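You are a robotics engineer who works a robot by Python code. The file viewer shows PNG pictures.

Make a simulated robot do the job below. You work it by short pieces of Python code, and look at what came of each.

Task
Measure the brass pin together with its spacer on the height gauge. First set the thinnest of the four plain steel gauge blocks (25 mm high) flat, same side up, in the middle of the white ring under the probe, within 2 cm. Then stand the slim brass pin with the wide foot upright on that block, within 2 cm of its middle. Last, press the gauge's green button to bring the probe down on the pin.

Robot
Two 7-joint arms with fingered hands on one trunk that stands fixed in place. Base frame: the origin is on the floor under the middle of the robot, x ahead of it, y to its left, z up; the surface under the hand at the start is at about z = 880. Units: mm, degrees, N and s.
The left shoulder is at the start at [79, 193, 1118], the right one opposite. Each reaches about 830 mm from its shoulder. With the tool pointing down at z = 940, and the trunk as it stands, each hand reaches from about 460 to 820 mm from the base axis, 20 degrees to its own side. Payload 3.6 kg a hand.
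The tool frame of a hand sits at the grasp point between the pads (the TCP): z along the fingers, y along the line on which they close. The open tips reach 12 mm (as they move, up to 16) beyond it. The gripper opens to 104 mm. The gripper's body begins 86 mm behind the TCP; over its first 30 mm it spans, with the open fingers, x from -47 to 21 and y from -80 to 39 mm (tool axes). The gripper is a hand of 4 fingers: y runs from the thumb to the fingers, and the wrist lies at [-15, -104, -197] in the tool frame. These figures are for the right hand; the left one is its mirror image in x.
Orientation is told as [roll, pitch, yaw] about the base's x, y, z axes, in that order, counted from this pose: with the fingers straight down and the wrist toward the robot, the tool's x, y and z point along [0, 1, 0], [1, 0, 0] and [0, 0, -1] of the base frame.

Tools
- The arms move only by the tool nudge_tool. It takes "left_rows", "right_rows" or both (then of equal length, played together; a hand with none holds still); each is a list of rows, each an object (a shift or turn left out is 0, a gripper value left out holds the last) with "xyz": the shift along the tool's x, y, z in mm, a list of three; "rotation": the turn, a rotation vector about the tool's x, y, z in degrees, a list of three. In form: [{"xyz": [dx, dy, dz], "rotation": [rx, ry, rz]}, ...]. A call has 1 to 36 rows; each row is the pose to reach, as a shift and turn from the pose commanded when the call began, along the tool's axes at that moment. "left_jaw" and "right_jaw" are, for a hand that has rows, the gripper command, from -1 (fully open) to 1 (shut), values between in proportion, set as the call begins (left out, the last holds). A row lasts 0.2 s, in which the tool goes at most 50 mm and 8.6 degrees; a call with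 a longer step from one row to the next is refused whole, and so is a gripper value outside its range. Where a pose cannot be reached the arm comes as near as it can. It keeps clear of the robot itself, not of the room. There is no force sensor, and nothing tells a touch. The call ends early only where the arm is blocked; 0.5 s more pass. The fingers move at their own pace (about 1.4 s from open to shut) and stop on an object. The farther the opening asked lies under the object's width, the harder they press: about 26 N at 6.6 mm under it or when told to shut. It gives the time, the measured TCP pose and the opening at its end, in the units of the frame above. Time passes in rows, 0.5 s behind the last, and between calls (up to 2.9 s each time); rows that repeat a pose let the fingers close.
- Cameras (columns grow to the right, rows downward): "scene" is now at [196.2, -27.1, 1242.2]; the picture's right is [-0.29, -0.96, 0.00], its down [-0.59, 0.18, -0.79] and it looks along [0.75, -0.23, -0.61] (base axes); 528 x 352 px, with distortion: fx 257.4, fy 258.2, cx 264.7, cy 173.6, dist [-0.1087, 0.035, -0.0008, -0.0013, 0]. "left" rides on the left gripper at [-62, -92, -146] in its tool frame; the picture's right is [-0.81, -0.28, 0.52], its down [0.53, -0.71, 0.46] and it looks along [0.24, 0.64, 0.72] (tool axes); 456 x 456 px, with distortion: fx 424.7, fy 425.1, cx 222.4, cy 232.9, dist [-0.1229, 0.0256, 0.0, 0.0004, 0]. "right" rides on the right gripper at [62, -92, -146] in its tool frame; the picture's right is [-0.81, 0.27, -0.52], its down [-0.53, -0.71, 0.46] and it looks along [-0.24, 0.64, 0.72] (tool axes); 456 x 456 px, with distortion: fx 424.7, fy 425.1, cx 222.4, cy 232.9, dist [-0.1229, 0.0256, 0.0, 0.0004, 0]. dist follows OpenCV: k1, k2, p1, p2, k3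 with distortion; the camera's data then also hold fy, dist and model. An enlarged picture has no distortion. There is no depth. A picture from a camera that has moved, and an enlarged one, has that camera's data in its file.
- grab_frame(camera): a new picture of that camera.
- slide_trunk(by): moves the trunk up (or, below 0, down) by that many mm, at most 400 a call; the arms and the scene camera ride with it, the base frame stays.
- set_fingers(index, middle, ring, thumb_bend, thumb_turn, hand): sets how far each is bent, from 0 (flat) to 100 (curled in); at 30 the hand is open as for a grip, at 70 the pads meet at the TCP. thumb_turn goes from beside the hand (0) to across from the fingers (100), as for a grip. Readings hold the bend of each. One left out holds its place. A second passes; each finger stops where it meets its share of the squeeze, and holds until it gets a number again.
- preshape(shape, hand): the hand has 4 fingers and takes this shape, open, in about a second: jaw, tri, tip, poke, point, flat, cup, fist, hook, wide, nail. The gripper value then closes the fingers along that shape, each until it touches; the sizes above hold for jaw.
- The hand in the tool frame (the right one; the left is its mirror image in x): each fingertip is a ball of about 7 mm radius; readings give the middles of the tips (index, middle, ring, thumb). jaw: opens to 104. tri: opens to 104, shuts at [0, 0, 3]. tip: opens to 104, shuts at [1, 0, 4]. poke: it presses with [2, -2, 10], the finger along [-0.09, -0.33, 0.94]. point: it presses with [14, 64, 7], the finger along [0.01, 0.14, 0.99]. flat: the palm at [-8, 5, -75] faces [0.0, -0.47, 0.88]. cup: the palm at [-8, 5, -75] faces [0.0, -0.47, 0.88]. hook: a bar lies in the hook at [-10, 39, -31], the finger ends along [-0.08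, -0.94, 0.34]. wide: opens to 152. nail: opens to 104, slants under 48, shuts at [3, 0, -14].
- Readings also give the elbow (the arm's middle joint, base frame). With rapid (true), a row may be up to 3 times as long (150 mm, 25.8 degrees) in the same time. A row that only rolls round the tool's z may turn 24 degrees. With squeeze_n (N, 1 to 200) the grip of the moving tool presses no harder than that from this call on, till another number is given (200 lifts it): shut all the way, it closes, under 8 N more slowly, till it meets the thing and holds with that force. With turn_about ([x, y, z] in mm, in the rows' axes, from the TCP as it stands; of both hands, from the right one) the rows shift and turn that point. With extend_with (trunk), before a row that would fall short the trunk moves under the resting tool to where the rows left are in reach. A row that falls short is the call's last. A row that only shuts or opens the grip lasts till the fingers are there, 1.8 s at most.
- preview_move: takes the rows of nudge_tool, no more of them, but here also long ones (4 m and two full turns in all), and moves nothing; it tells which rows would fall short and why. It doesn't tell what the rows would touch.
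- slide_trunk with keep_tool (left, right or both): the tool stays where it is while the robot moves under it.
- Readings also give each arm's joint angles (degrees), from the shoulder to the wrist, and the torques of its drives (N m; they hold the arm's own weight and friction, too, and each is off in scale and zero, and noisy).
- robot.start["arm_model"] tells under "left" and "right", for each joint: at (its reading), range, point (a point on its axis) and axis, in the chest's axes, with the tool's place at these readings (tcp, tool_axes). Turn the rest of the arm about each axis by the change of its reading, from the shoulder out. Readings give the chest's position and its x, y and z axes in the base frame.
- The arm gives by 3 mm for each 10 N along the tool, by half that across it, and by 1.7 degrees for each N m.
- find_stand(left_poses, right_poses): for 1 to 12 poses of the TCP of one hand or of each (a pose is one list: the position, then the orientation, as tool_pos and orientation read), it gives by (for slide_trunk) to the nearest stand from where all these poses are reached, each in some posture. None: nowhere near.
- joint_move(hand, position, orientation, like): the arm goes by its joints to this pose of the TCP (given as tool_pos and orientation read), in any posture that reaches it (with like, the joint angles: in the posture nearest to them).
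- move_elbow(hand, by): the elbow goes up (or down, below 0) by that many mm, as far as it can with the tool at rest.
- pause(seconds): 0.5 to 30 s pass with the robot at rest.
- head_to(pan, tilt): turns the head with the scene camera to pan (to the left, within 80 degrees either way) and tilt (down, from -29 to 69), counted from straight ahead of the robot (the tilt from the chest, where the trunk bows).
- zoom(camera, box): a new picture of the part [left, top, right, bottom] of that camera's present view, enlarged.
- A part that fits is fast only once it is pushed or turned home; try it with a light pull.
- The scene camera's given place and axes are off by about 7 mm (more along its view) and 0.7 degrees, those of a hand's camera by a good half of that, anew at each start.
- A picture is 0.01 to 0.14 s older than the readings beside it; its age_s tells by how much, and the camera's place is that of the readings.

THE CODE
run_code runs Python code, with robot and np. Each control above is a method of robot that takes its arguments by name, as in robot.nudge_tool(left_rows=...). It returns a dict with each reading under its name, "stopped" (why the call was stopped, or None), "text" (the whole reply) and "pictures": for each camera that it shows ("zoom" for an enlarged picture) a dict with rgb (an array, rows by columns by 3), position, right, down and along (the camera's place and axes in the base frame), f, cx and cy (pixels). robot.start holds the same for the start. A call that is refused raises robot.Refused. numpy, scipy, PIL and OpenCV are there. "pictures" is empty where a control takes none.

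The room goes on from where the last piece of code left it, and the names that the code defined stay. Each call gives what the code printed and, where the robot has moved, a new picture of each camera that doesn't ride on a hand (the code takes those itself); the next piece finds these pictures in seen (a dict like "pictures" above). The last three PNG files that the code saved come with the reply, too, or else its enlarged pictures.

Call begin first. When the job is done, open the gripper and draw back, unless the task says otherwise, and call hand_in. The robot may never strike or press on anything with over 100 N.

Request:
begin()

```text
The code runs in /workdir/runs/start0.
time: 0.0
left_tool_pos: [520.1, 91.4, 1172.0]
left_orientation: [0.0, 0.1, 0.0]
left_gripper_width: 103.5
left_shape: jaw
left_bend: [30.0, 30.0, 30.0, 30.0, 97.0]
left_fingertips: [[-5.8, 58.0, 3.0], [10.6, 58.7, 4.0], [28.4, 59.5, -0.2], [0.1, -58.6, 2.6]]
left_joint angles: [131.5, 28.5, -53.2, 100.3, 68.6, -115.2, 59.2]
left_joint torques: [12.73, 0.87, 5.67, -0.91, -0.63, 0.29, 0.32]
left_elbow: [357.2, 322.7, 1184.0]
right_tool_pos: [509.5, -317.8, 1118.7]
right_orientation: [0.0, 0.1, -0.1]
right_gripper_width: 103.6
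right_shape: jaw
right_bend: [30.0, 30.0, 30.0, 30.0, 97.0]
right_fingertips: [[6.2, 58.1, 3.0], [-11.0, 59.0, 3.9], [-27.4, 59.4, -0.2], [0.4, -58.9, 2.2]]
right_joint angles: [18.0, 120.6, 30.8, 106.5, 103.0, -62.6, 33.8]
right_joint torques: [9.8, 9.88, 6.45, -4.08, -0.27, 0.49, -0.06]
right_elbow: [144.4, -454.4, 1277.4]
trunk travel left (down, up): [-350.0, 186.0]
chest position: [60.6, -1.1, 1128.1]
chest axes: [[0.8515, -0.0003, -0.5243], [0.0004, 1.0, 0.0], [0.5243, -0.0002, 0.8515]]
head pan, tilt: [-16.9, 37.9]
at 0 s; pictures: scene
```

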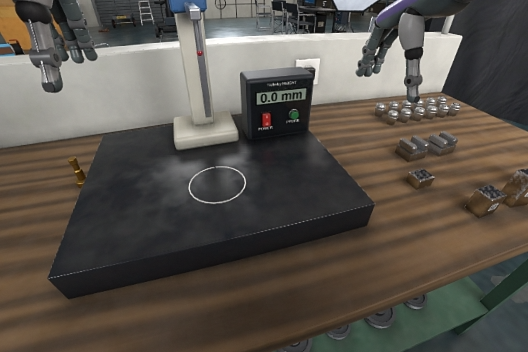

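```python
import numpy as np, cv2, json
from PIL import Image
print(robot.start.keys())
print(robot.start['arm_model'])
p=robot.start['pictures']['scene']
print({k:v for k,v in p.items() if k!='rgb'})
def save(p,name,scale=1):
    im=Image.fromarray(p['rgb'])
    if scale!=1: im=im.resize((int(im.width*scale),int(im.height*scale)),Image.LANCZOS)
    im.save(name)
z1=robot.zoom(camera='scene',box=[352,80,528,240]); save(z1['pictures']['zoom'],'z1.png')
z2=robot.zoom(camera='scene',box=[0,120,160,226]); save(z2['pictures']['zoom'],'z2.png')
z3=robot.zoom(camera='scene',box=[140,0,340,210]); save(z3['pictures']['zoom'],'z3.png')
print(z1['text']);print({k:v for k,v in z1['pictures']['zoom'].items() if k!='rgb'})
```

```text
dict_keys(['stopped', 'text', 'time', 'left_tool_pos', 'left_orientation', 'left_gripper_width', 'left_shape', 'left_bend', 'left_fingertips', 'left_joint angles', 'left_joint torques', 'left_elbow', 'right_tool_pos', 'right_orientation', 'right_gripper_width', 'right_shape', 'right_bend', 'right_fingertips', 'right_joint angles', 'right_joint torques', 'right_elbow', 'trunk travel left (down, up)', 'chest position', 'chest axes', 'head pan, tilt', 'pictures', 'arm_model'])
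{'left': {'at': [131.52, 28.48, -53.18, 100.31, 68.64, -115.17, 59.22], 'range': [[-66.0, 170.0], [-23.0, 147.0], [-147.0, 147.0], [2.0, 144.0], [-164.0, 164.0], [-115.0, 115.0], [-172.0, 172.0]], 'point': [[20.0, 124.6, 0.0], [20.0, 192.6, 0.0], [81.6, 237.2, 54.5], [222.1, 320.9, 202.2], [219.4, 259.2, 276.6], [174.9, 106.9, 391.4], [226.1, 106.9, 371.4]], 'axis': [[0.0, -1.0, 0.0], [-0.6628, 0.0, 0.7488], [-0.6581, -0.4769, -0.5826], [0.7446, -0.5268, -0.41], [0.2274, 0.7776, -0.5862], [-0.3133, -0.5115, -0.8001], [-0.9312, 0.0002, 0.3645]], 'slides': [False, False, False, False, False, False, False], 'tcp': [367.3, 91.9, 278.2], 'tool_axes': [[0.0003, 1.0, 0.0003], [0.8515, -0.0004, 0.5243], [0.5243, 0.0001, -0.8515]]}, 'right': {'at': [17.98, 120.59, 30.79, 106.51, 103.02, -62.55, 33.85], 'range': [[-66.0, 170.0], [-23.0, 147.0], [-147.0, 147.0], [2.0, 144.0], [-164.0, 164.0], [-115.0, 115.0], [-172.0, 172.0]], 'point': [[20.0, -124.6, 0.0], [20.0, -192.6, 0.0], [5.3, -273.2, 45.3], [-9.2, -453.6, 171.0], [56.4, -429.9, 238.0], [193.0, -333.1, 339.5], [244.2, -333.1, 319.5]], 'axis': [[0.0, -1.0, 0.0], [-0.9511, 0.0, -0.3088], [-0.1571, -0.8608, 0.4841], [-0.7152, 0.4372, 0.5453], [0.6976, 0.4944, 0.5186], [0.2028, -0.8305, 0.5188], [0.9314, 0.0, -0.3641]], 'slides': [False, False, False, False, False, False, False], 'tcp': [385.4, -318.1, 226.4], 'tool_axes': [[0.0, 1.0, 0.0], [0.8513, 0.0, 0.5247], [0.5247, 0.0, -0.8513]]}}
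{'position': array([ 196.2,  -27.1, 1242.2]), 'right': array([-0.2918, -0.9565,  0.    ]), 'down': array([-0.5875,  0.1793, -0.7891]), 'along': array([ 0.7548, -0.2303, -0.6143]), 'f': 257.4, 'cx': 264.7, 'cy': 173.6, 'fy': 258.2, 'dist': array([-0.1087,  0.035 , -0.0008, -0.0013,  0.    ]), 'model': 'radial', 'age_s': 0.096}
2.03 times; it has an f, cx and cy of its own
{'position': array([ 196.2,  -27.1, 1242.2]), 'right': array([-0.2918, -0.9565,  0.    ]), 'down': array([-0.5875,  0.1793, -0.7891]), 'along': array([ 0.7548, -0.2303, -0.6143]), 'f': 522.2, 'cx': -70.5, 'cy': 206.4, 'age_s': 0.096}
at 0 s; pictures: z1.png, z2.png, z3.png
```

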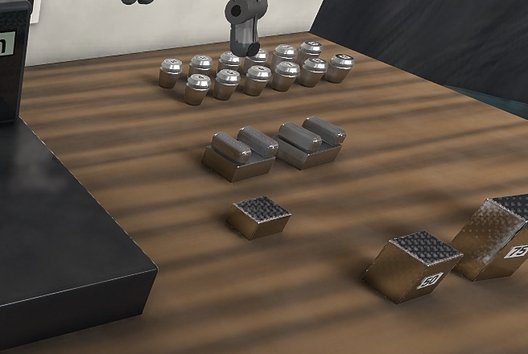

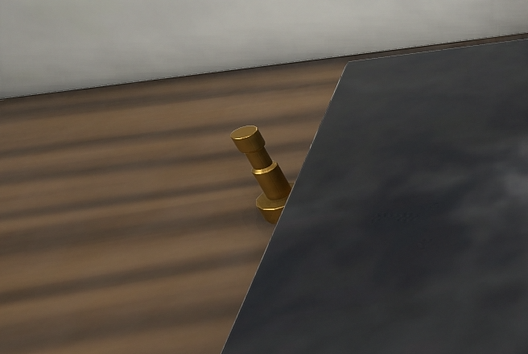

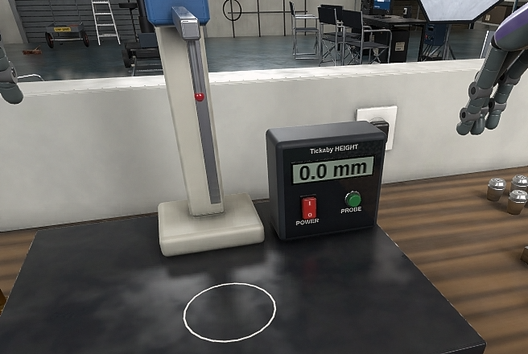

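```python
S={}
S['s0']=robot.start['pictures']['scene']
r=robot.head_to(pan=-50,tilt=42); print(r['text'])
S['R']=robot.grab_frame(camera='scene')['pictures']['scene']; save(S['R'],'a.png',2)
r=robot.head_to(pan=25,tilt=38)
S['L']=robot.grab_frame(camera='scene')['pictures']['scene']; save(S['L'],'b.png',2)
r=robot.head_to(pan=0,tilt=15)
S['C']=robot.grab_frame(camera='scene')['pictures']['scene']; save(S['C'],'c.png',2)
for k in S: print(k,{a:v for a,v in S[k].items() if a!='rgb'})
```

```text
time: 1.4
left_tool_pos: [520.1, 91.5, 1172.0]
left_orientation: [0.0, 0.1, 0.0]
left_gripper_width: 103.5
left_shape: jaw
left_bend: [30.0, 30.0, 30.0, 30.0, 97.0]
left_fingertips: [[-5.8, 58.0, 3.0], [10.6, 58.7, 4.0], [28.4, 59.5, -0.2], [0.1, -58.6, 2.6]]
left_joint angles: [131.5, 28.5, -53.2, 100.3, 68.6, -115.2, 59.2]
left_joint torques: [12.96, 0.44, 5.52, -0.97, -0.63, 0.32, 0.29]
left_elbow: [357.2, 322.7, 1184.0]
right_tool_pos: [509.6, -317.6, 1118.7]
right_orientation: [0.0, 0.1, -0.1]
right_gripper_width: 103.6
right_shape: jaw
right_bend: [30.0, 30.0, 30.0, 30.0, 97.0]
right_fingertips: [[6.2, 58.1, 3.0], [-11.0, 59.0, 3.9], [-27.4, 59.4, -0.2], [0.4, -58.9, 2.2]]
right_joint angles: [18.0, 120.6, 30.8, 106.5, 103.0, -62.6, 33.9]
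right_joint torques: [10.04, 10.28, 6.26, -3.96, -0.25, 0.5, 0.01]
right_elbow: [144.4, -454.4, 1277.4]
trunk travel left (down, up): [-350.0, 186.0]
chest position: [60.6, -1.1, 1128.1]
chest axes: [[0.8515, 0.0, -0.5243], [0.0, 1.0, 0.0], [0.5243, 0.0, 0.8515]]
head pan, tilt: [-50.0, 42.0]
s0 {'position': array([ 196.2,  -27.1, 1242.2]), 'right': array([-0.2918, -0.9565,  0.    ]), 'down': array([-0.5875,  0.1793, -0.7891]), 'along': array([ 0.7548, -0.2303, -0.6143]), 'f': 257.4, 'cx': 264.7, 'cy': 173.6, 'fy': 258.2, 'dist': array([-0.1087,  0.035 , -0.0008, -0.0013,  0.    ]), 'model': 'radial', 'age_s': 0.096}
R {'position': array([ 165.1,  -68.7, 1235.6]), 'right': array([-0.7659, -0.643 ,  0.    ]), 'down': array([-0.4305,  0.5128, -0.7428]), 'along': array([ 0.4776, -0.5689, -0.6695]), 'f': 257.4, 'cx': 264.7, 'cy': 173.6, 'fy': 258.2, 'dist': array([-0.1087,  0.035 , -0.0008, -0.0013,  0.    ]), 'model': 'radial', 'age_s': 0.075}
L {'position': array([ 191.5,   39.3, 1242.1]), 'right': array([ 0.4229, -0.9062,  0.    ]), 'down': array([-0.5572, -0.26  , -0.7886]), 'along': array([ 0.7146,  0.3335, -0.6149]), 'f': 257.4, 'cx': 264.7, 'cy': 173.6, 'fy': 258.2, 'dist': array([-0.1087,  0.035 , -0.0008, -0.0013,  0.    ]), 'model': 'radial', 'age_s': 0.078}
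C {'position': array([2.0870e+02, 3.0000e-01, 1.2814e+03]), 'right': array([ 0.0025, -1.    ,  0.    ]), 'down': array([-2.598e-01, -6.000e-04, -9.656e-01]), 'along': array([ 0.9656,  0.0024, -0.2598]), 'f': 257.4, 'cx': 264.7, 'cy': 173.6, 'fy': 258.2, 'dist': array([-0.1087,  0.035 , -0.0008, -0.0013,  0.    ]), 'model': 'radial', 'age_s': 0.1}
at 5 s; pictures: scene, a.png, b.png, c.png
```

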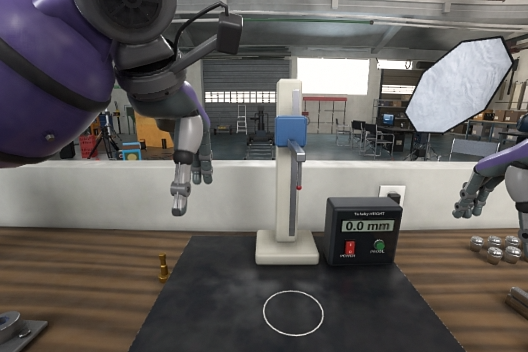

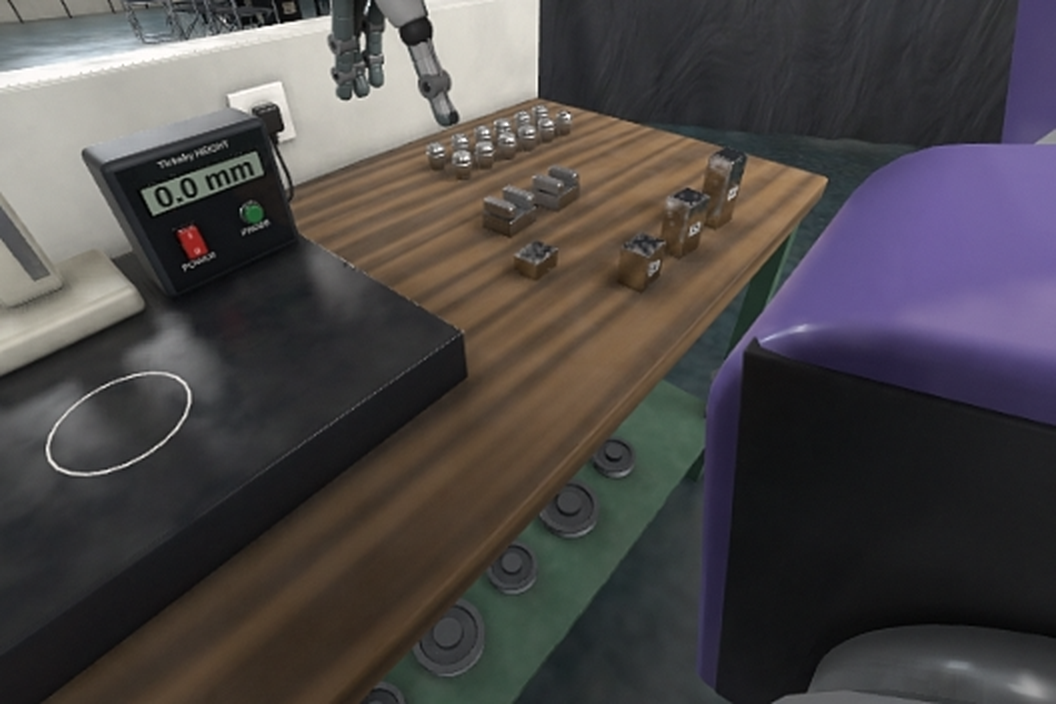

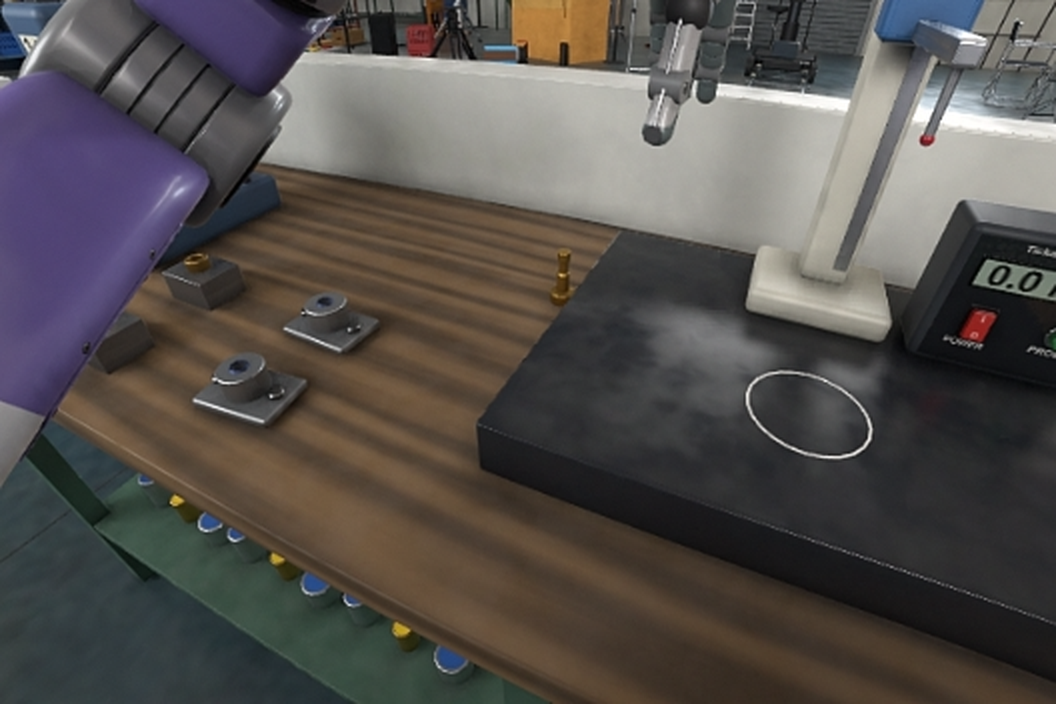

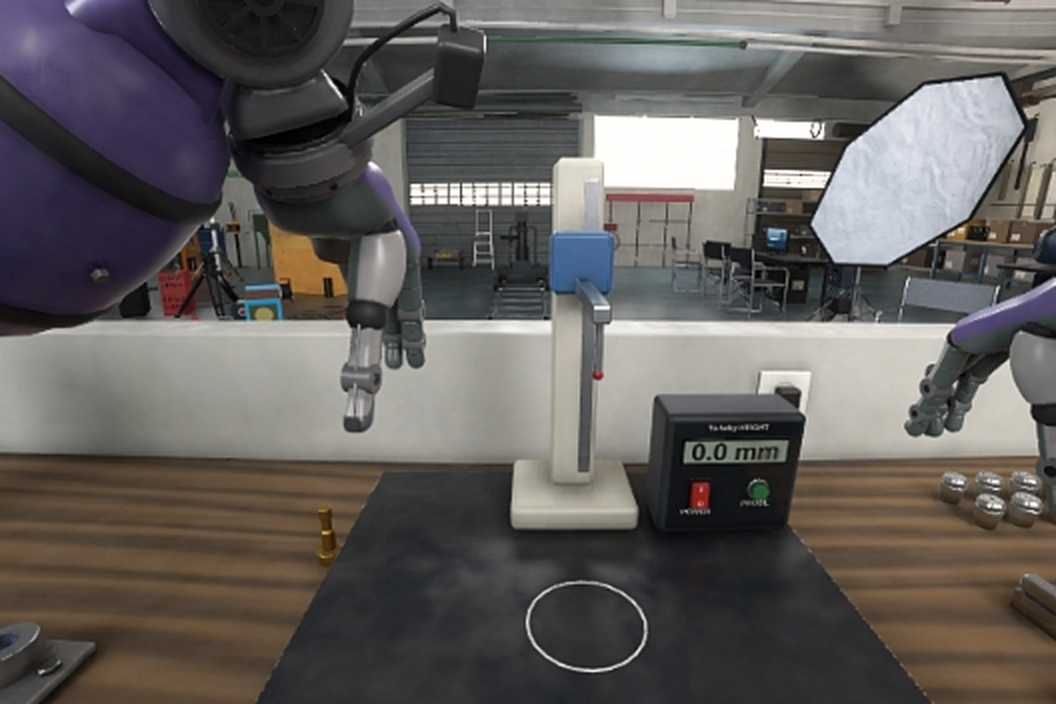

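```python
from scipy.spatial.transform import Rotation as Rot
def ray(p,u,v):
    f=p['f']; fy=p.get('fy',f)
    if 'dist' in p and p['dist'] is not None:
        K=np.array([[f,0,p['cx']],[0,fy,p['cy']],[0,0,1.]])
        xy=cv2.undistortPointsIter(np.array([[[u,v]]],float),K,np.array(p['dist'],float),None,None,(cv2.TERM_CRITERIA_COUNT|cv2.TERM_CRITERIA_EPS,100,1e-9))[0,0]
    else: xy=[(u-p['cx'])/f,(v-p['cy'])/fy]
    d=xy[0]*np.array(p['right'])+xy[1]*np.array(p['down'])+np.array(p['along'])
    return np.array(p['position'],float),d/np.linalg.norm(d)
def onz(p,u,v,z):
    o,d=ray(p,u,v); return o+d*(z-o[2])/d[2]
def proj(p,X):
    X=np.atleast_2d(np.array(X,float))-np.array(p['position'])
    c=np.stack([X@p['right'],X@p['down'],X@p['along']],1)
    f=p['f']; fy=p.get('fy',f)
    K=np.array([[f,0,p['cx']],[0,fy,p['cy']],[0,0,1.]])
    d=np.array(p['dist'],float) if 'dist' in p else np.zeros(5)
    return cv2.projectPoints(c,np.zeros(3),np.zeros(3),K,d)[0][:,0]
def tri(obs):
    A=np.zeros((3,3));b=np.zeros(3);rs=[]
    for p,u,v in obs:
        o,d=ray(p,u,v);M=np.eye(3)-np.outer(d,d);A+=M;b+=M@o;rs.append((o,M))
    X=np.linalg.solve(A,b)
    return X,[round(float(np.linalg.norm(M@(X-o))),1) for o,M in rs]
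np.set_printoptions(precision=1,suppress=True)
S['l0']=robot.grab_frame(camera='left')['pictures']['left']; save(S['l0'],'a.png',2)
S['r0']=robot.grab_frame(camera='right')['pictures']['right']; save(S['r0'],'b.png',2)
for k in ['l0','r0']: print(k,{a:v for a,v in S[k].items() if a!='rgb'})
print('ring',tri([(S['s0'],217.5,184.5),(S['L'],404.5,207),(S['C'],293,312.5)]))
print('probe',tri([(S['s0'],199.5,53.5),(S['L'],463.3,70),(S['C'],299,187.5)]))
print('button',tri([(S['s0'],294,115.5),(S['R'],126,106.5),(S['C'],379.5,245)]))
print('pin top',tri([(S['s0'],72,159.5),(S['L'],282,126),(S['C'],162,254.5)]))
print('blk top',tri([(S['s0'],421,174),(S['R'],268,125)]))
```

```text
l0 {'position': array([ 429.2,   28.5, 1319.7]), 'right': array([-0.3, -0.8, -0.5]), 'down': array([-0.7,  0.5, -0.5]), 'along': array([ 0.6,  0.2, -0.7]), 'f': 424.7, 'cx': 222.4, 'cy': 232.9, 'fy': 425.1, 'dist': array([-0.1,  0. ,  0. ,  0. ,  0. ]), 'model': 'radial', 'age_s': 0.094}
r0 {'position': array([ 417.3, -257.3, 1264.7]), 'right': array([ 0.3, -0.8,  0.5]), 'down': array([-0.7, -0.5, -0.5]), 'along': array([ 0.6, -0.2, -0.7]), 'f': 424.7, 'cx': 222.4, 'cy': 232.9, 'fy': 425.1, 'dist': array([-0.1,  0. ,  0. ,  0. ,  0. ]), 'model': 'radial', 'age_s': 0.098}
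ring (array([557.5, -48.2, 942.7]), [0.8, 1.0, 0.9])
probe (array([ 571.6,  -49.9, 1162.2]), [0.1, 0.3, 0.3])
button (array([ 692.3, -248.2,  991.2]), [1.7, 1.7, 0.2])
pin top (array([733. , 244.5, 942. ]), [0.6, 0.2, 0.7])
blk top (array([ 528.4, -514.7,  884. ]), [1.2, 1.2])
at 5 s; pictures: a.png, b.png
```

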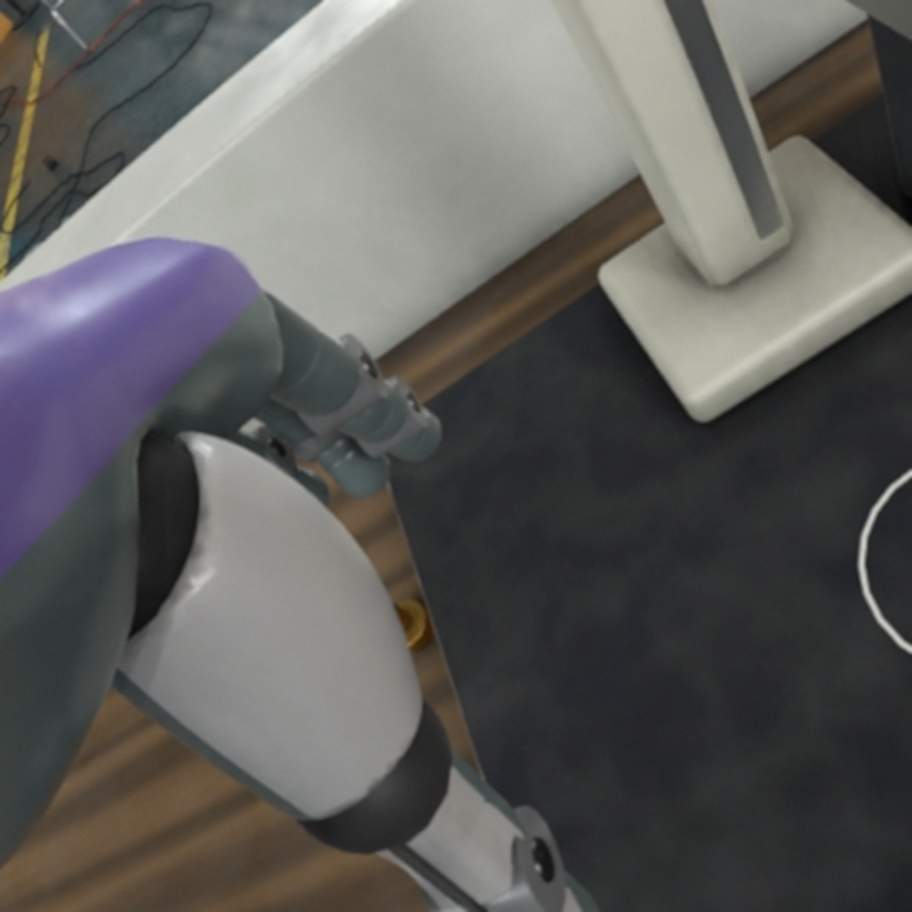

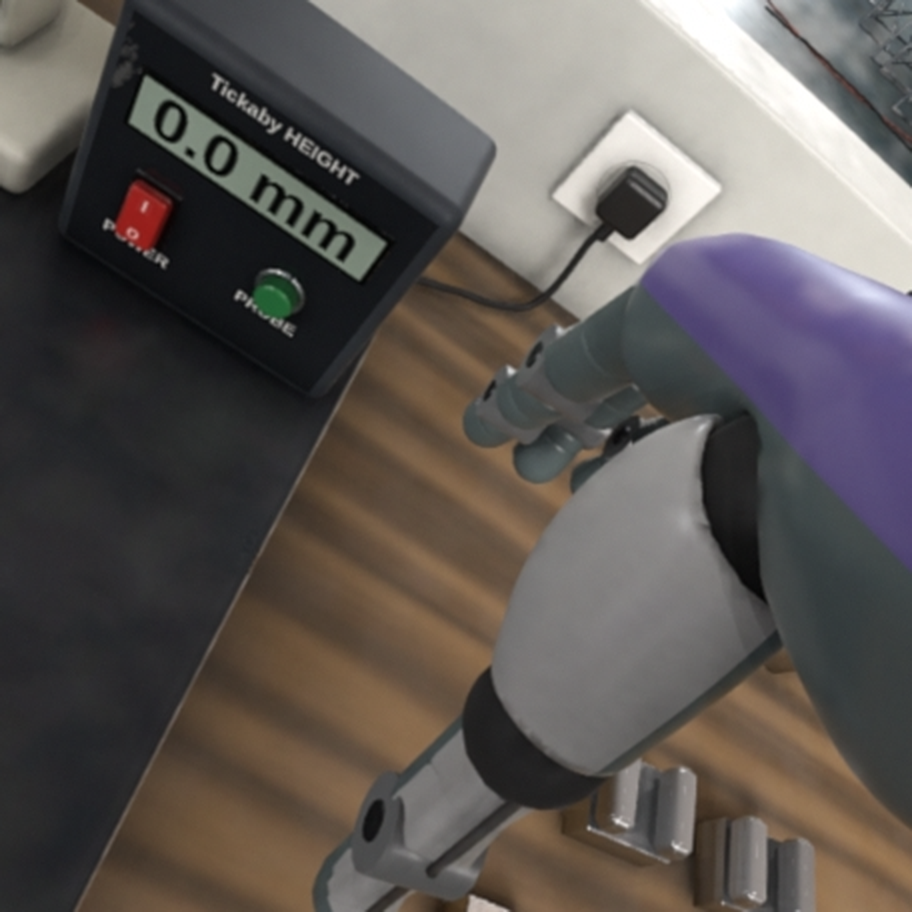

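```python
def look(X,half=35,pan=None,tilt=None,cam='scene',name=None):
    p=robot.grab_frame(camera=cam)['pictures'][cam]
    u,v=proj(p,X)[0]
    H,W=p['rgb'].shape[:2]
    hw=half*W/H
    u=min(max(u,hw),W-hw); v=min(max(v,half),H-half)
    z=robot.zoom(camera=cam,box=[int(u-hw),int(v-half),int(u+hw),int(v+half)])['pictures']['zoom']
    if name: save(z,name,2)
    return z
def aim(X):
    d=np.array(X)-np.array([130,0,1240.])
    pan=np.degrees(np.arctan2(d[1],d[0])); tilt=np.degrees(np.arctan2(-d[2],np.hypot(d[0],d[1])))
    return robot.head_to(pan=float(pan),tilt=float(min(tilt,69)))
aim([528,-515,890]); S['zb']=look([500,-530,900],60,name='a.png')
aim([733,245,900]); S['zp']=look([733,245,915],30,name='b.png')
robot.head_to(pan=-6,tilt=15); S['zg']=look([600,-50,1150],90,name='c.png')
```

```text
at 9 s; pictures: scene, a.png, b.png, c.png
```

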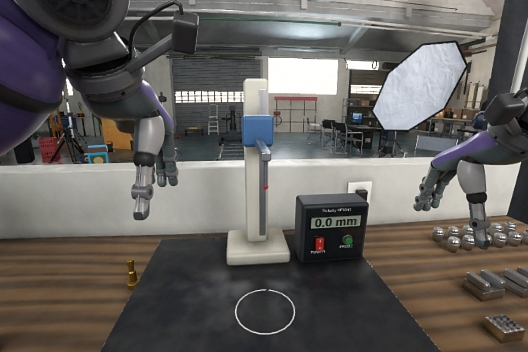

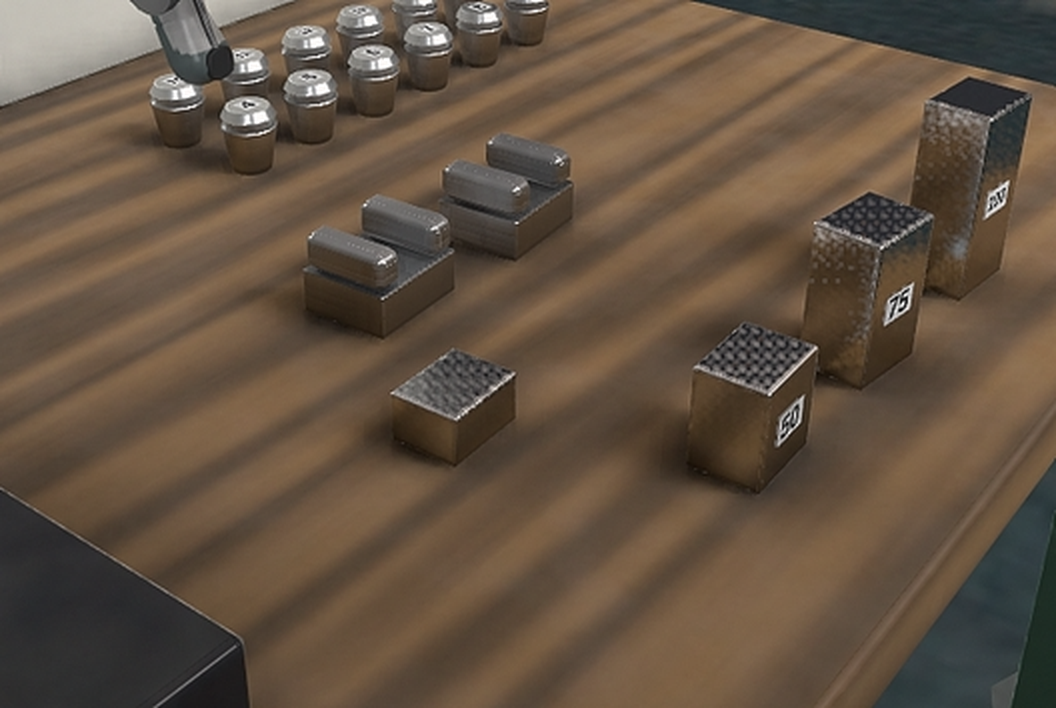

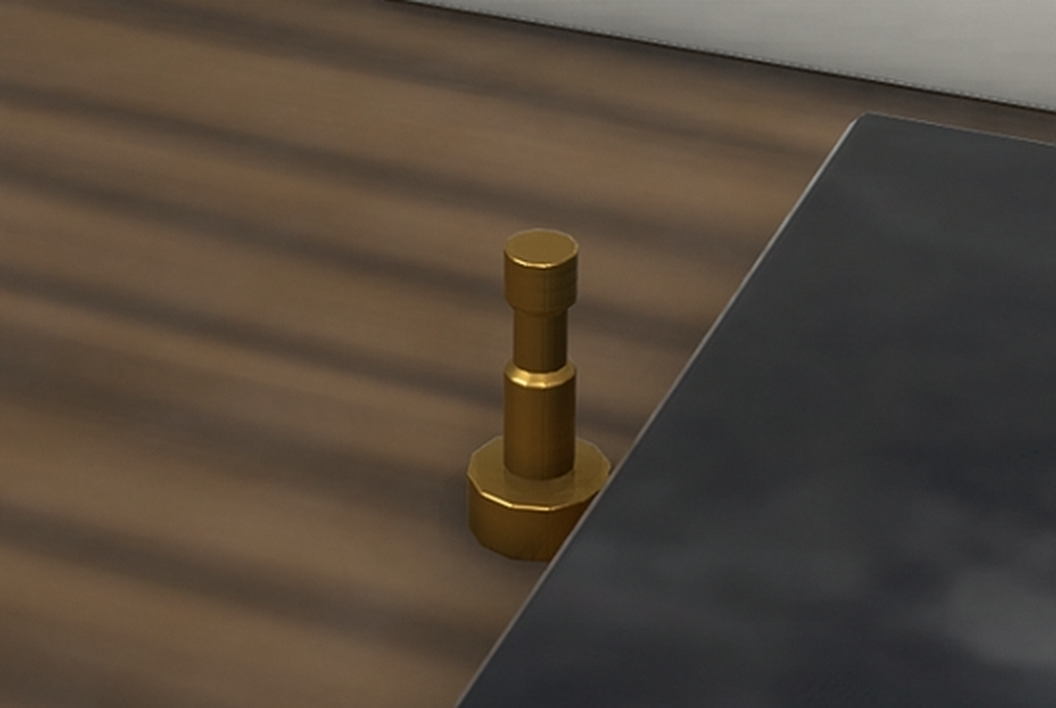

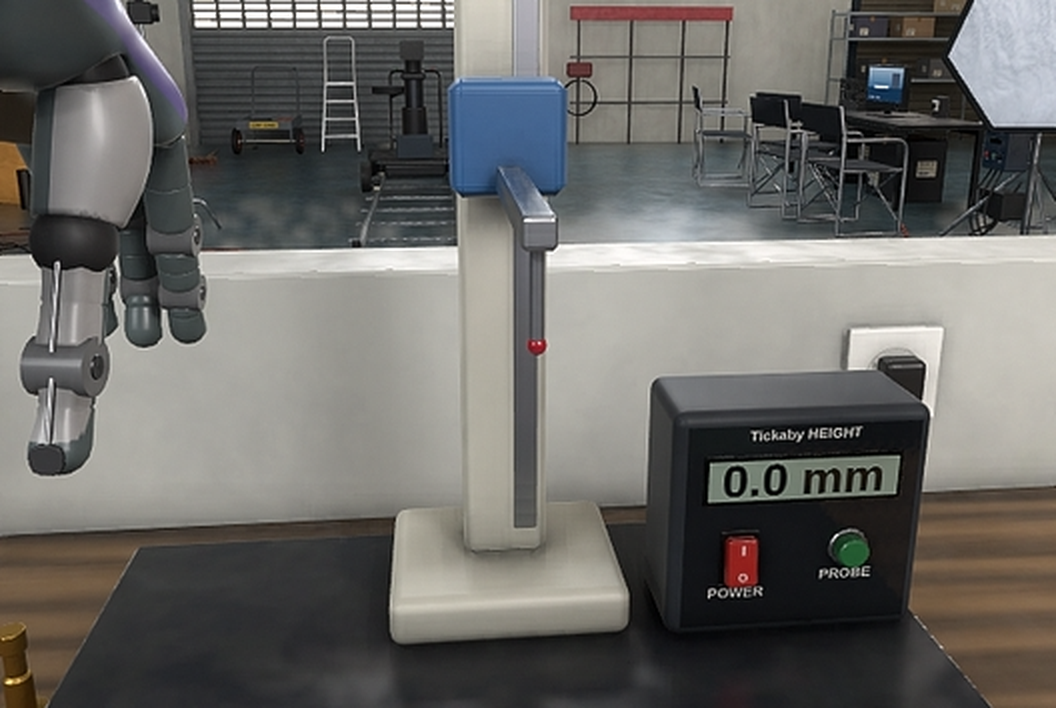

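```python
R0=np.array([[0,1,0],[1,0,0],[0,0,-1.]]).T
def Rof(o): return Rot.from_euler('xyz',o,degrees=True).as_matrix()@R0
def oof(R): return Rot.from_matrix(R@R0.T).as_euler('xyz',degrees=True)
def pose(r,h): return np.array(r[h+'_tool_pos'],float),Rof(r[h+'_orientation'])
last=robot.pause(seconds=0.5)
CMD={h:pose(last,h) for h in ['left','right']}
def mkrows(h,wps,step=25,astep=5,start=None):
    p0,Rr=start if start else CMD[h]
    rows=[];pa,Ra=p0,Rr
    for pb,Rb in wps:
        pb=np.array(pb,float)
        if np.shape(Rb)==(3,): Rb=Rof(Rb)
        rv=Rot.from_matrix(Ra.T@Rb).as_rotvec()
        n=int(max(1,np.ceil(np.linalg.norm(pb-pa)/step),np.ceil(np.degrees(np.linalg.norm(rv))/astep)))
        for i in range(1,n+1):
            t=i/n; p=pa+(pb-pa)*t; R=Ra@Rot.from_rotvec(rv*t).as_matrix()
            rows.append({'xyz':[float(x) for x in Rr.T@(p-p0)],'rotation':[float(x) for x in np.degrees(Rot.from_matrix(Rr.T@R).as_rotvec())]})
        pa,Ra=pb,Rb
    return rows,(pa,Ra)
def show(r,h):
    print('t',r['time'],h,'pos',r[h+'_tool_pos'],'ori',r[h+'_orientation'],'w',r[h+'_gripper_width'],'stopped',r['stopped'])
    print('   q',r[h+'_joint angles'],'elbow',r[h+'_elbow'],'chest',r['chest position'])
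def move(h,wps,step=25,astep=5,jaw=None,hold=0,**kw):
    global last
    rows,end=mkrows(h,wps,step,astep)
    rows+= [rows[-1]]*hold
    a={h+'_rows':rows}
    if jaw is not None: a[h+'_jaw']=jaw
    r=robot.nudge_tool(**a,**kw); last=r
    p,R=pose(r,h)
    err=np.linalg.norm(p-end[0]); ae=np.degrees(Rot.from_matrix(R.T@end[1]).magnitude())
    if r['stopped'] or err>8 or ae>4:
        print('!!! off target',err,ae); print(r['text'][:600]); CMD[h]=(p,R)
    else: CMD[h]=end
    show(r,h)
    return r
def preview(h,wps,step=40,astep=8):
    rows,end=mkrows(h,wps,step,astep)
    r=robot.preview_move(**{h+'_rows':rows}); print(r['text']); return r
def grab(cam,key=None,name=None,sc=2):
    p=robot.grab_frame(camera=cam)['pictures'][cam]
    if key: S[key]=p
    if name: save(p,name,sc)
    return p
zb=S['zb']
print('block top')
for u,v in [(391,394),(454,349),(517,372),(456,421)]: print(onz(zb,u/2,v/2,905))
print('block bottom')
for u,v in [(394,439),(455,465),(515,416)]: print(onz(zb,u/2,v/2,880))
print('50 top'); 
for u,v in [(693,368),(745,323),(818,349),(772,396)]: print(onz(zb,u/2,v/2,930))
print('50 bot'); 
for u,v in [(686,463),(757,492),(808,441)]: print(onz(zb,u/2,v/2,880))
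print('vblock'); 
for u,v in [(305,310),(384,338),(454,287)]: print(onz(zb,u/2,v/2,880))
zp=S['zp']
print('pin foot',onz(zp,540/2,527/2,880),onz(zp,468/2,527/2,880))
print('plate edge',onz(zp,862/2,114/2,930),onz(zp,457/2,706/2,930))
for z in [920,930,940]:
  print(z,'ring',onz(S['s0'],217.5,184.5,z),onz(S['L'],404.5,207,z),onz(S['C'],293,312.5,z))
  print(onz(S['s0'],49,279,z),onz(S['s0'],375,205,z),onz(S['L'],239,212,z),onz(S['R'],231.5,166,z))
print(onz(S['s0'],70,299,880),onz(S['s0'],370,226,880),onz(S['L'],240.5,233,880),onz(S['R'],233.5,188,880))
```

```text
block top
[ 522.2 -463.6  905. ]
[ 523.6 -507.7  905. ]
[ 490.1 -510.   905. ]
[ 487.9 -465.1  905. ]
block bottom
[ 523.3 -465.5  880. ]
[ 490.6 -467.3  880. ]
[ 492.2 -511.6  880. ]
50 top
[ 412.5 -525.5  930. ]
[ 413.1 -569.5  930. ]
[ 378.9 -569.7  930. ]
[ 377.4 -527.2  930. ]
50 bot
[ 413.9 -528.4  880. ]
[ 380.4 -529.3  880. ]
[ 380.3 -574.4  880. ]
vblock
[ 630.7 -520.7  880. ]
[ 581.9 -525.1  880. ]
[ 586.3 -584.2  880. ]
pin foot [718.5 238.3 880. ] [712.5 253.2 880. ]
plate edge [847.4 203.8 930. ] [592.4 205.  930. ]
920 ring [586.  -50.4 920. ] [583.8 -55.2 920. ] [581.1 -50.5 920. ]
[450.3 211.1 920. ] [ 446.5 -310.8  920. ] [450.5 208.8 920. ] [ 452.2 -312.8  920. ]
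930 ring [573.9 -49.6 930. ] [571.6 -52.2 930. ] [570.8 -49.1 930. ]
[442.4 203.7 930. ] [ 438.8 -302.   930. ] [442.5 203.5 930. ] [ 443.1 -305.1  930. ]
940 ring [561.8 -48.9 940. ] [559.4 -49.3 940. ] [560.5 -47.7 940. ]
[434.6 196.3 940. ] [ 431.  -293.2  940. ] [434.4 198.2 940. ] [ 434.  -297.4  940. ]
[437.6 198.6 880. ] [ 433.6 -303.5  880. ] [439.2 202.3 880. ] [ 438.4 -299.9  880. ]
at 10 s; pictures: scene
```

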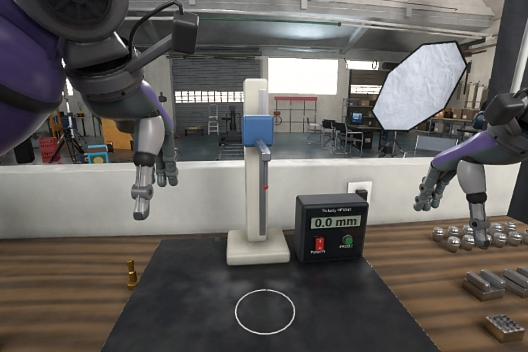

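```python
print(robot.find_stand(right_poses=[[506,-487,895,0,0,0],[506,-487,1020,0,0,0],[568,-49,947,0,0,0],[568,-49,1000,0,0,0]])['text'])
print(robot.find_stand(left_poses=[[718,238,945,0,0,0],[718,238,1030,0,0,0],[568,-49,1020,0,0,0]])['text'])
print(robot.find_stand(left_poses=[[718,238,945,-25,0,0],[718,238,1030,-25,0,0],[568,-49,1020,-25,0,0]])['text'])
preview('right',[([490,-520,1060],[0,0,0]),([506,-487,895],[0,0,0]),([506,-487,1000],[0,0,0]),([568,-49,1000],[0,0,0]),([568,-49,947],[0,0,0])])
```

```text
by: 0.0
by: 0.0
by: 0.0
right hand would fall short: row 26, 27, 28 (row 26: joint 2 at its end (1 is at the shoulder); short by 11.0 mm and 0.0 degrees; another posture of the arm reaches the last pose; with extend_with the robot looks for a place from which the rows are in reach)
right fingertips at the last pose, as now bent (base frame): [[625.0, -43.0, 944.0], [626.0, -60.0, 943.0], [626.0, -77.0, 947.0], [508.0, -50.0, 945.0]]
at 10 s; pictures: scene
```

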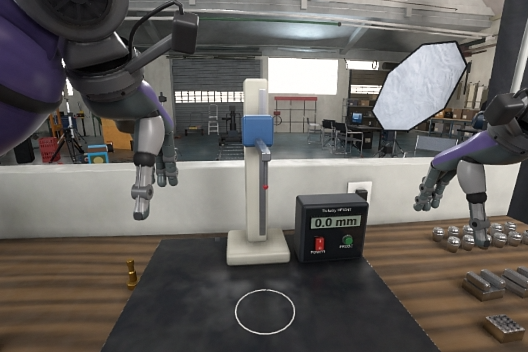

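```python
preview('left',[([640,290,1120],[0,0,0])])
preview('right',[([490,-520,1060],[0,0,0])])
AM=robot.start['arm_model']
def fk(h,q,r=None):
    r=r or last
    m=AM[h]; T=np.eye(4); pts=[]
    for i in range(7):
        a=np.array(m['axis'][i]);a=a/np.linalg.norm(a);p=np.array(m['point'][i])
        pts.append((T@np.r_[p,1])[:3])
        Rj=Rot.from_rotvec(a*np.radians(q[i]-m['at'][i])).as_matrix()
        Tj=np.eye(4);Tj[:3,:3]=Rj;Tj[:3,3]=p-Rj@p
        T=T@Tj
    C=np.array(r['chest axes']).T;c=np.array(r['chest position'])
    tcp=(T@np.r_[m['tcp'],1])[:3];Rt=T[:3,:3]@np.array(m['tool_axes']).T
    return c+C@tcp,C@Rt,[c+C@p for p in pts]
for h in ['left','right']:
    p,R,pts=fk(h,last[h+'_joint angles']);print(p,oof(R),np.array(pts))
```

```text
every row is in reach
left fingertips at the last pose, as now bent (base frame): [[699.0, 284.0, 1118.0], [700.0, 301.0, 1117.0], [701.0, 318.0, 1121.0], [582.0, 290.0, 1118.0]]
every row is in reach
right fingertips at the last pose, as now bent (base frame): [[548.0, -514.0, 1057.0], [549.0, -531.0, 1056.0], [549.0, -548.0, 1060.0], [431.0, -521.0, 1058.0]]
[ 519.4   91.2 1172.2] [0.1 0.  0. ] [[  77.6  123.5 1117.6]
 [  77.6  191.5 1117.6]
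 [ 158.6  236.1 1131.7]
 [ 355.7  319.9 1183.7]
 [ 392.5  258.2 1248.4]
 [ 414.9  105.9 1369.5]
 [ 448.   106.  1325.6]]
[ 507.4 -319.3 1119. ] [-0.  -0.  -0.1] [[  77.6 -125.7 1117.6]
 [  77.6 -193.7 1117.6]
 [  88.9 -274.3 1163.9]
 [ 142.4 -454.7 1278.6]
 [ 233.3 -431.  1301.3]
 [ 402.9 -334.2 1316.2]
 [ 436.  -334.2 1272.3]]
at 10 s; pictures: scene
```

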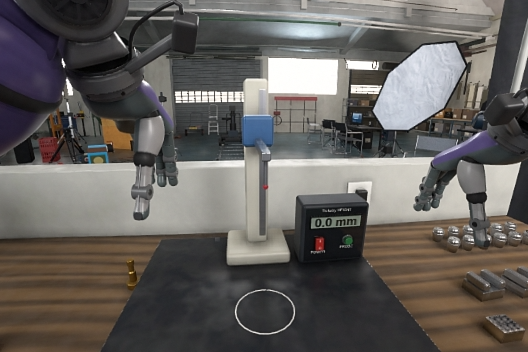

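```python
move('left',[([640,290,1120],[0,0,0])])
move('right',[([500,-540,1060],[0,0,0])])
RD={}
def shot(h,key,name=None):
    p=grab(h,key,name); RD[key]=dict(last); return p
shot('left','l1','a.png'); shot('right','r1','b.png')
robot.head_to(pan=-45,tilt=30); grab('scene','s1','c.png')
```

```text
t 12.3 left pos [639.6, 290.5, 1120.0] ori [-0.1, 0.1, -0.1] w 103.5 stopped None
   q [129.4, 46.6, -63.4, 75.6, 70.1, -89.4, 24.5] elbow [308.0, 403.1, 1162.2] chest [60.4, -1.1, 1128.6]
t 14.7 right pos [500.0, -540.8, 1059.9] ori [0.1, 0.1, -0.1] w 103.6 stopped None
   q [19.0, 101.9, 24.3, 78.6, 103.7, -66.5, -6.9] elbow [119.2, -495.8, 1186.3] chest [60.6, -1.0, 1128.6]
at 16 s; pictures: scene, a.png, b.png, c.png
```

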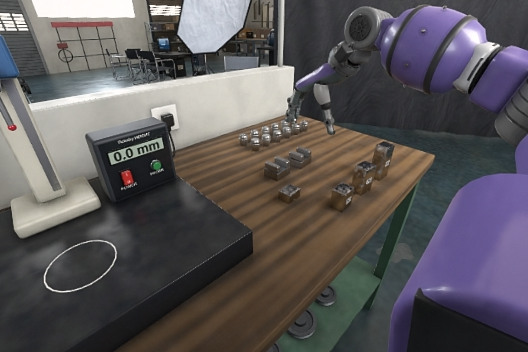

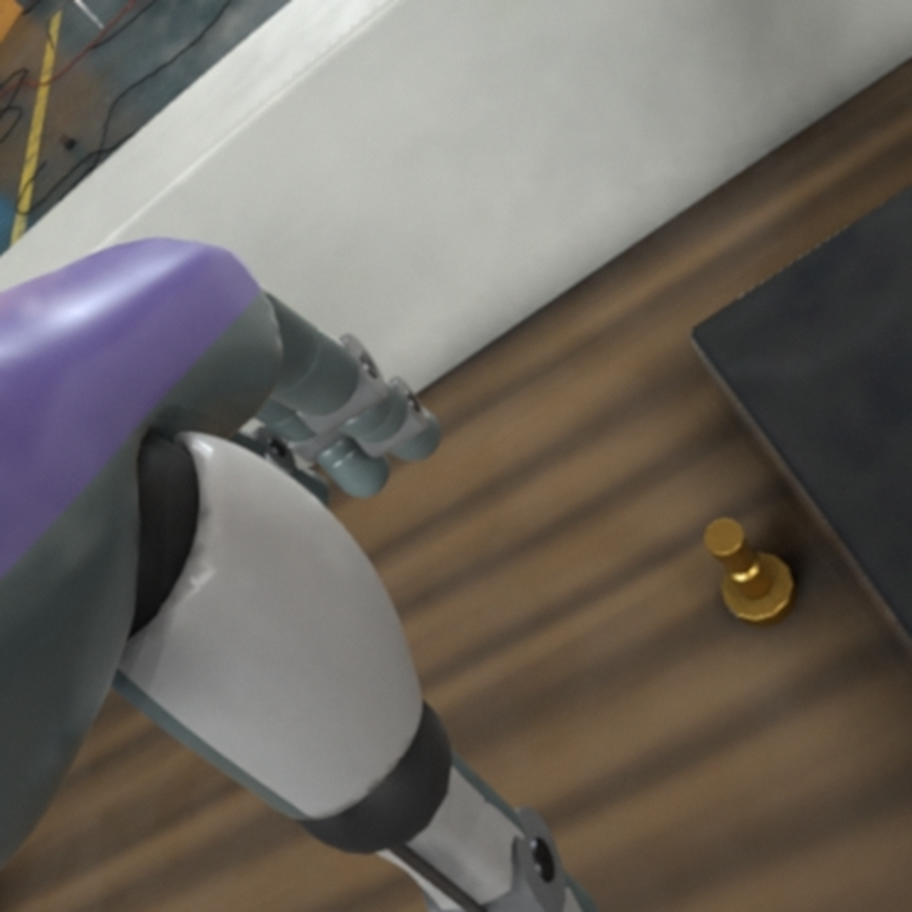

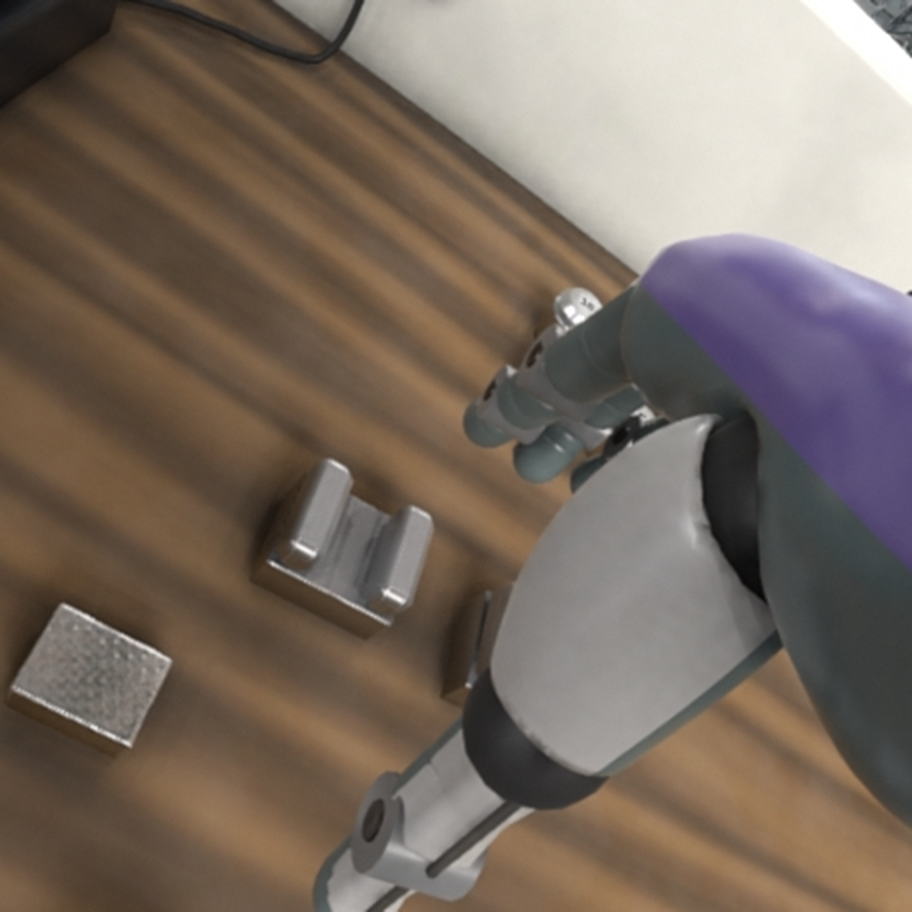

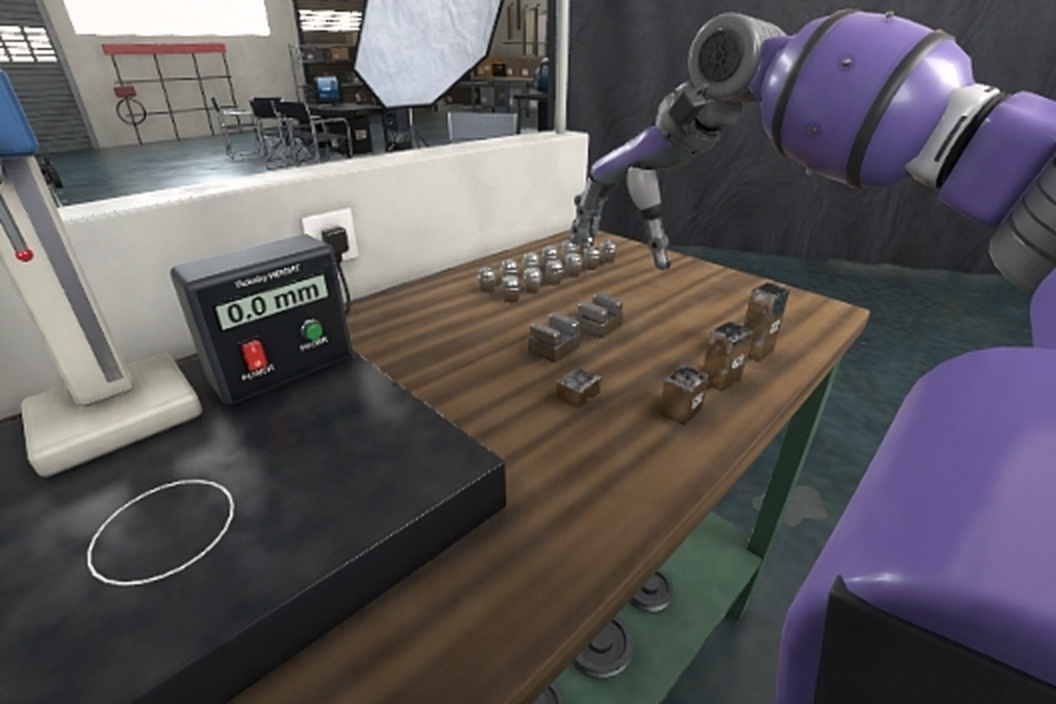

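```python
def h2(u,v,s=2): return (u+0.5)/s-0.5,(v+0.5)/s-0.5
for u,v in [(63,604),(171,660),(131,745),(11,688)]: print(onz(S['r1'],*h2(u,v),905))
print(tri([(S['l1'],*h2(724,536)),(S['zp'],*h2(541,247))]))
move('right',[([400,-470,1060],[0,0,0])]) if False else None
move('right',[([430,-450,1040],[0,0,0])]); shot('right','r2','a.png')
move('right',[([495,-490,980],[0,0,0])]); shot('right','r3','b.png')
```

```text
[ 524.4 -465.9  905. ]
[ 525.9 -508.6  905. ]
[ 492.7 -510.4  905. ]
[ 490.6 -466.7  905. ]
(array([710.1, 235.6, 956.3]), [0.2, 0.2])
t 17.6 right pos [430.1, -450.5, 1038.1] ori [-0.1, -0.3, -0.1] w 103.8 stopped None
   q [33.4, 74.1, 36.0, 112.0, 77.7, -94.5, 12.3] elbow [107.0, -497.7, 1050.2] chest [60.5, -1.1, 1128.6]
t 18.8 right pos [492.1, -490.9, 978.8] ori [0.0, 0.1, 0.0] w 103.8 stopped None
   q [38.2, 84.3, 9.3, 96.1, 82.5, -69.7, 5.6] elbow [110.4, -502.4, 1100.9] chest [61.5, -0.8, 1129.7]
at 19 s; pictures: scene, a.png, b.png
```

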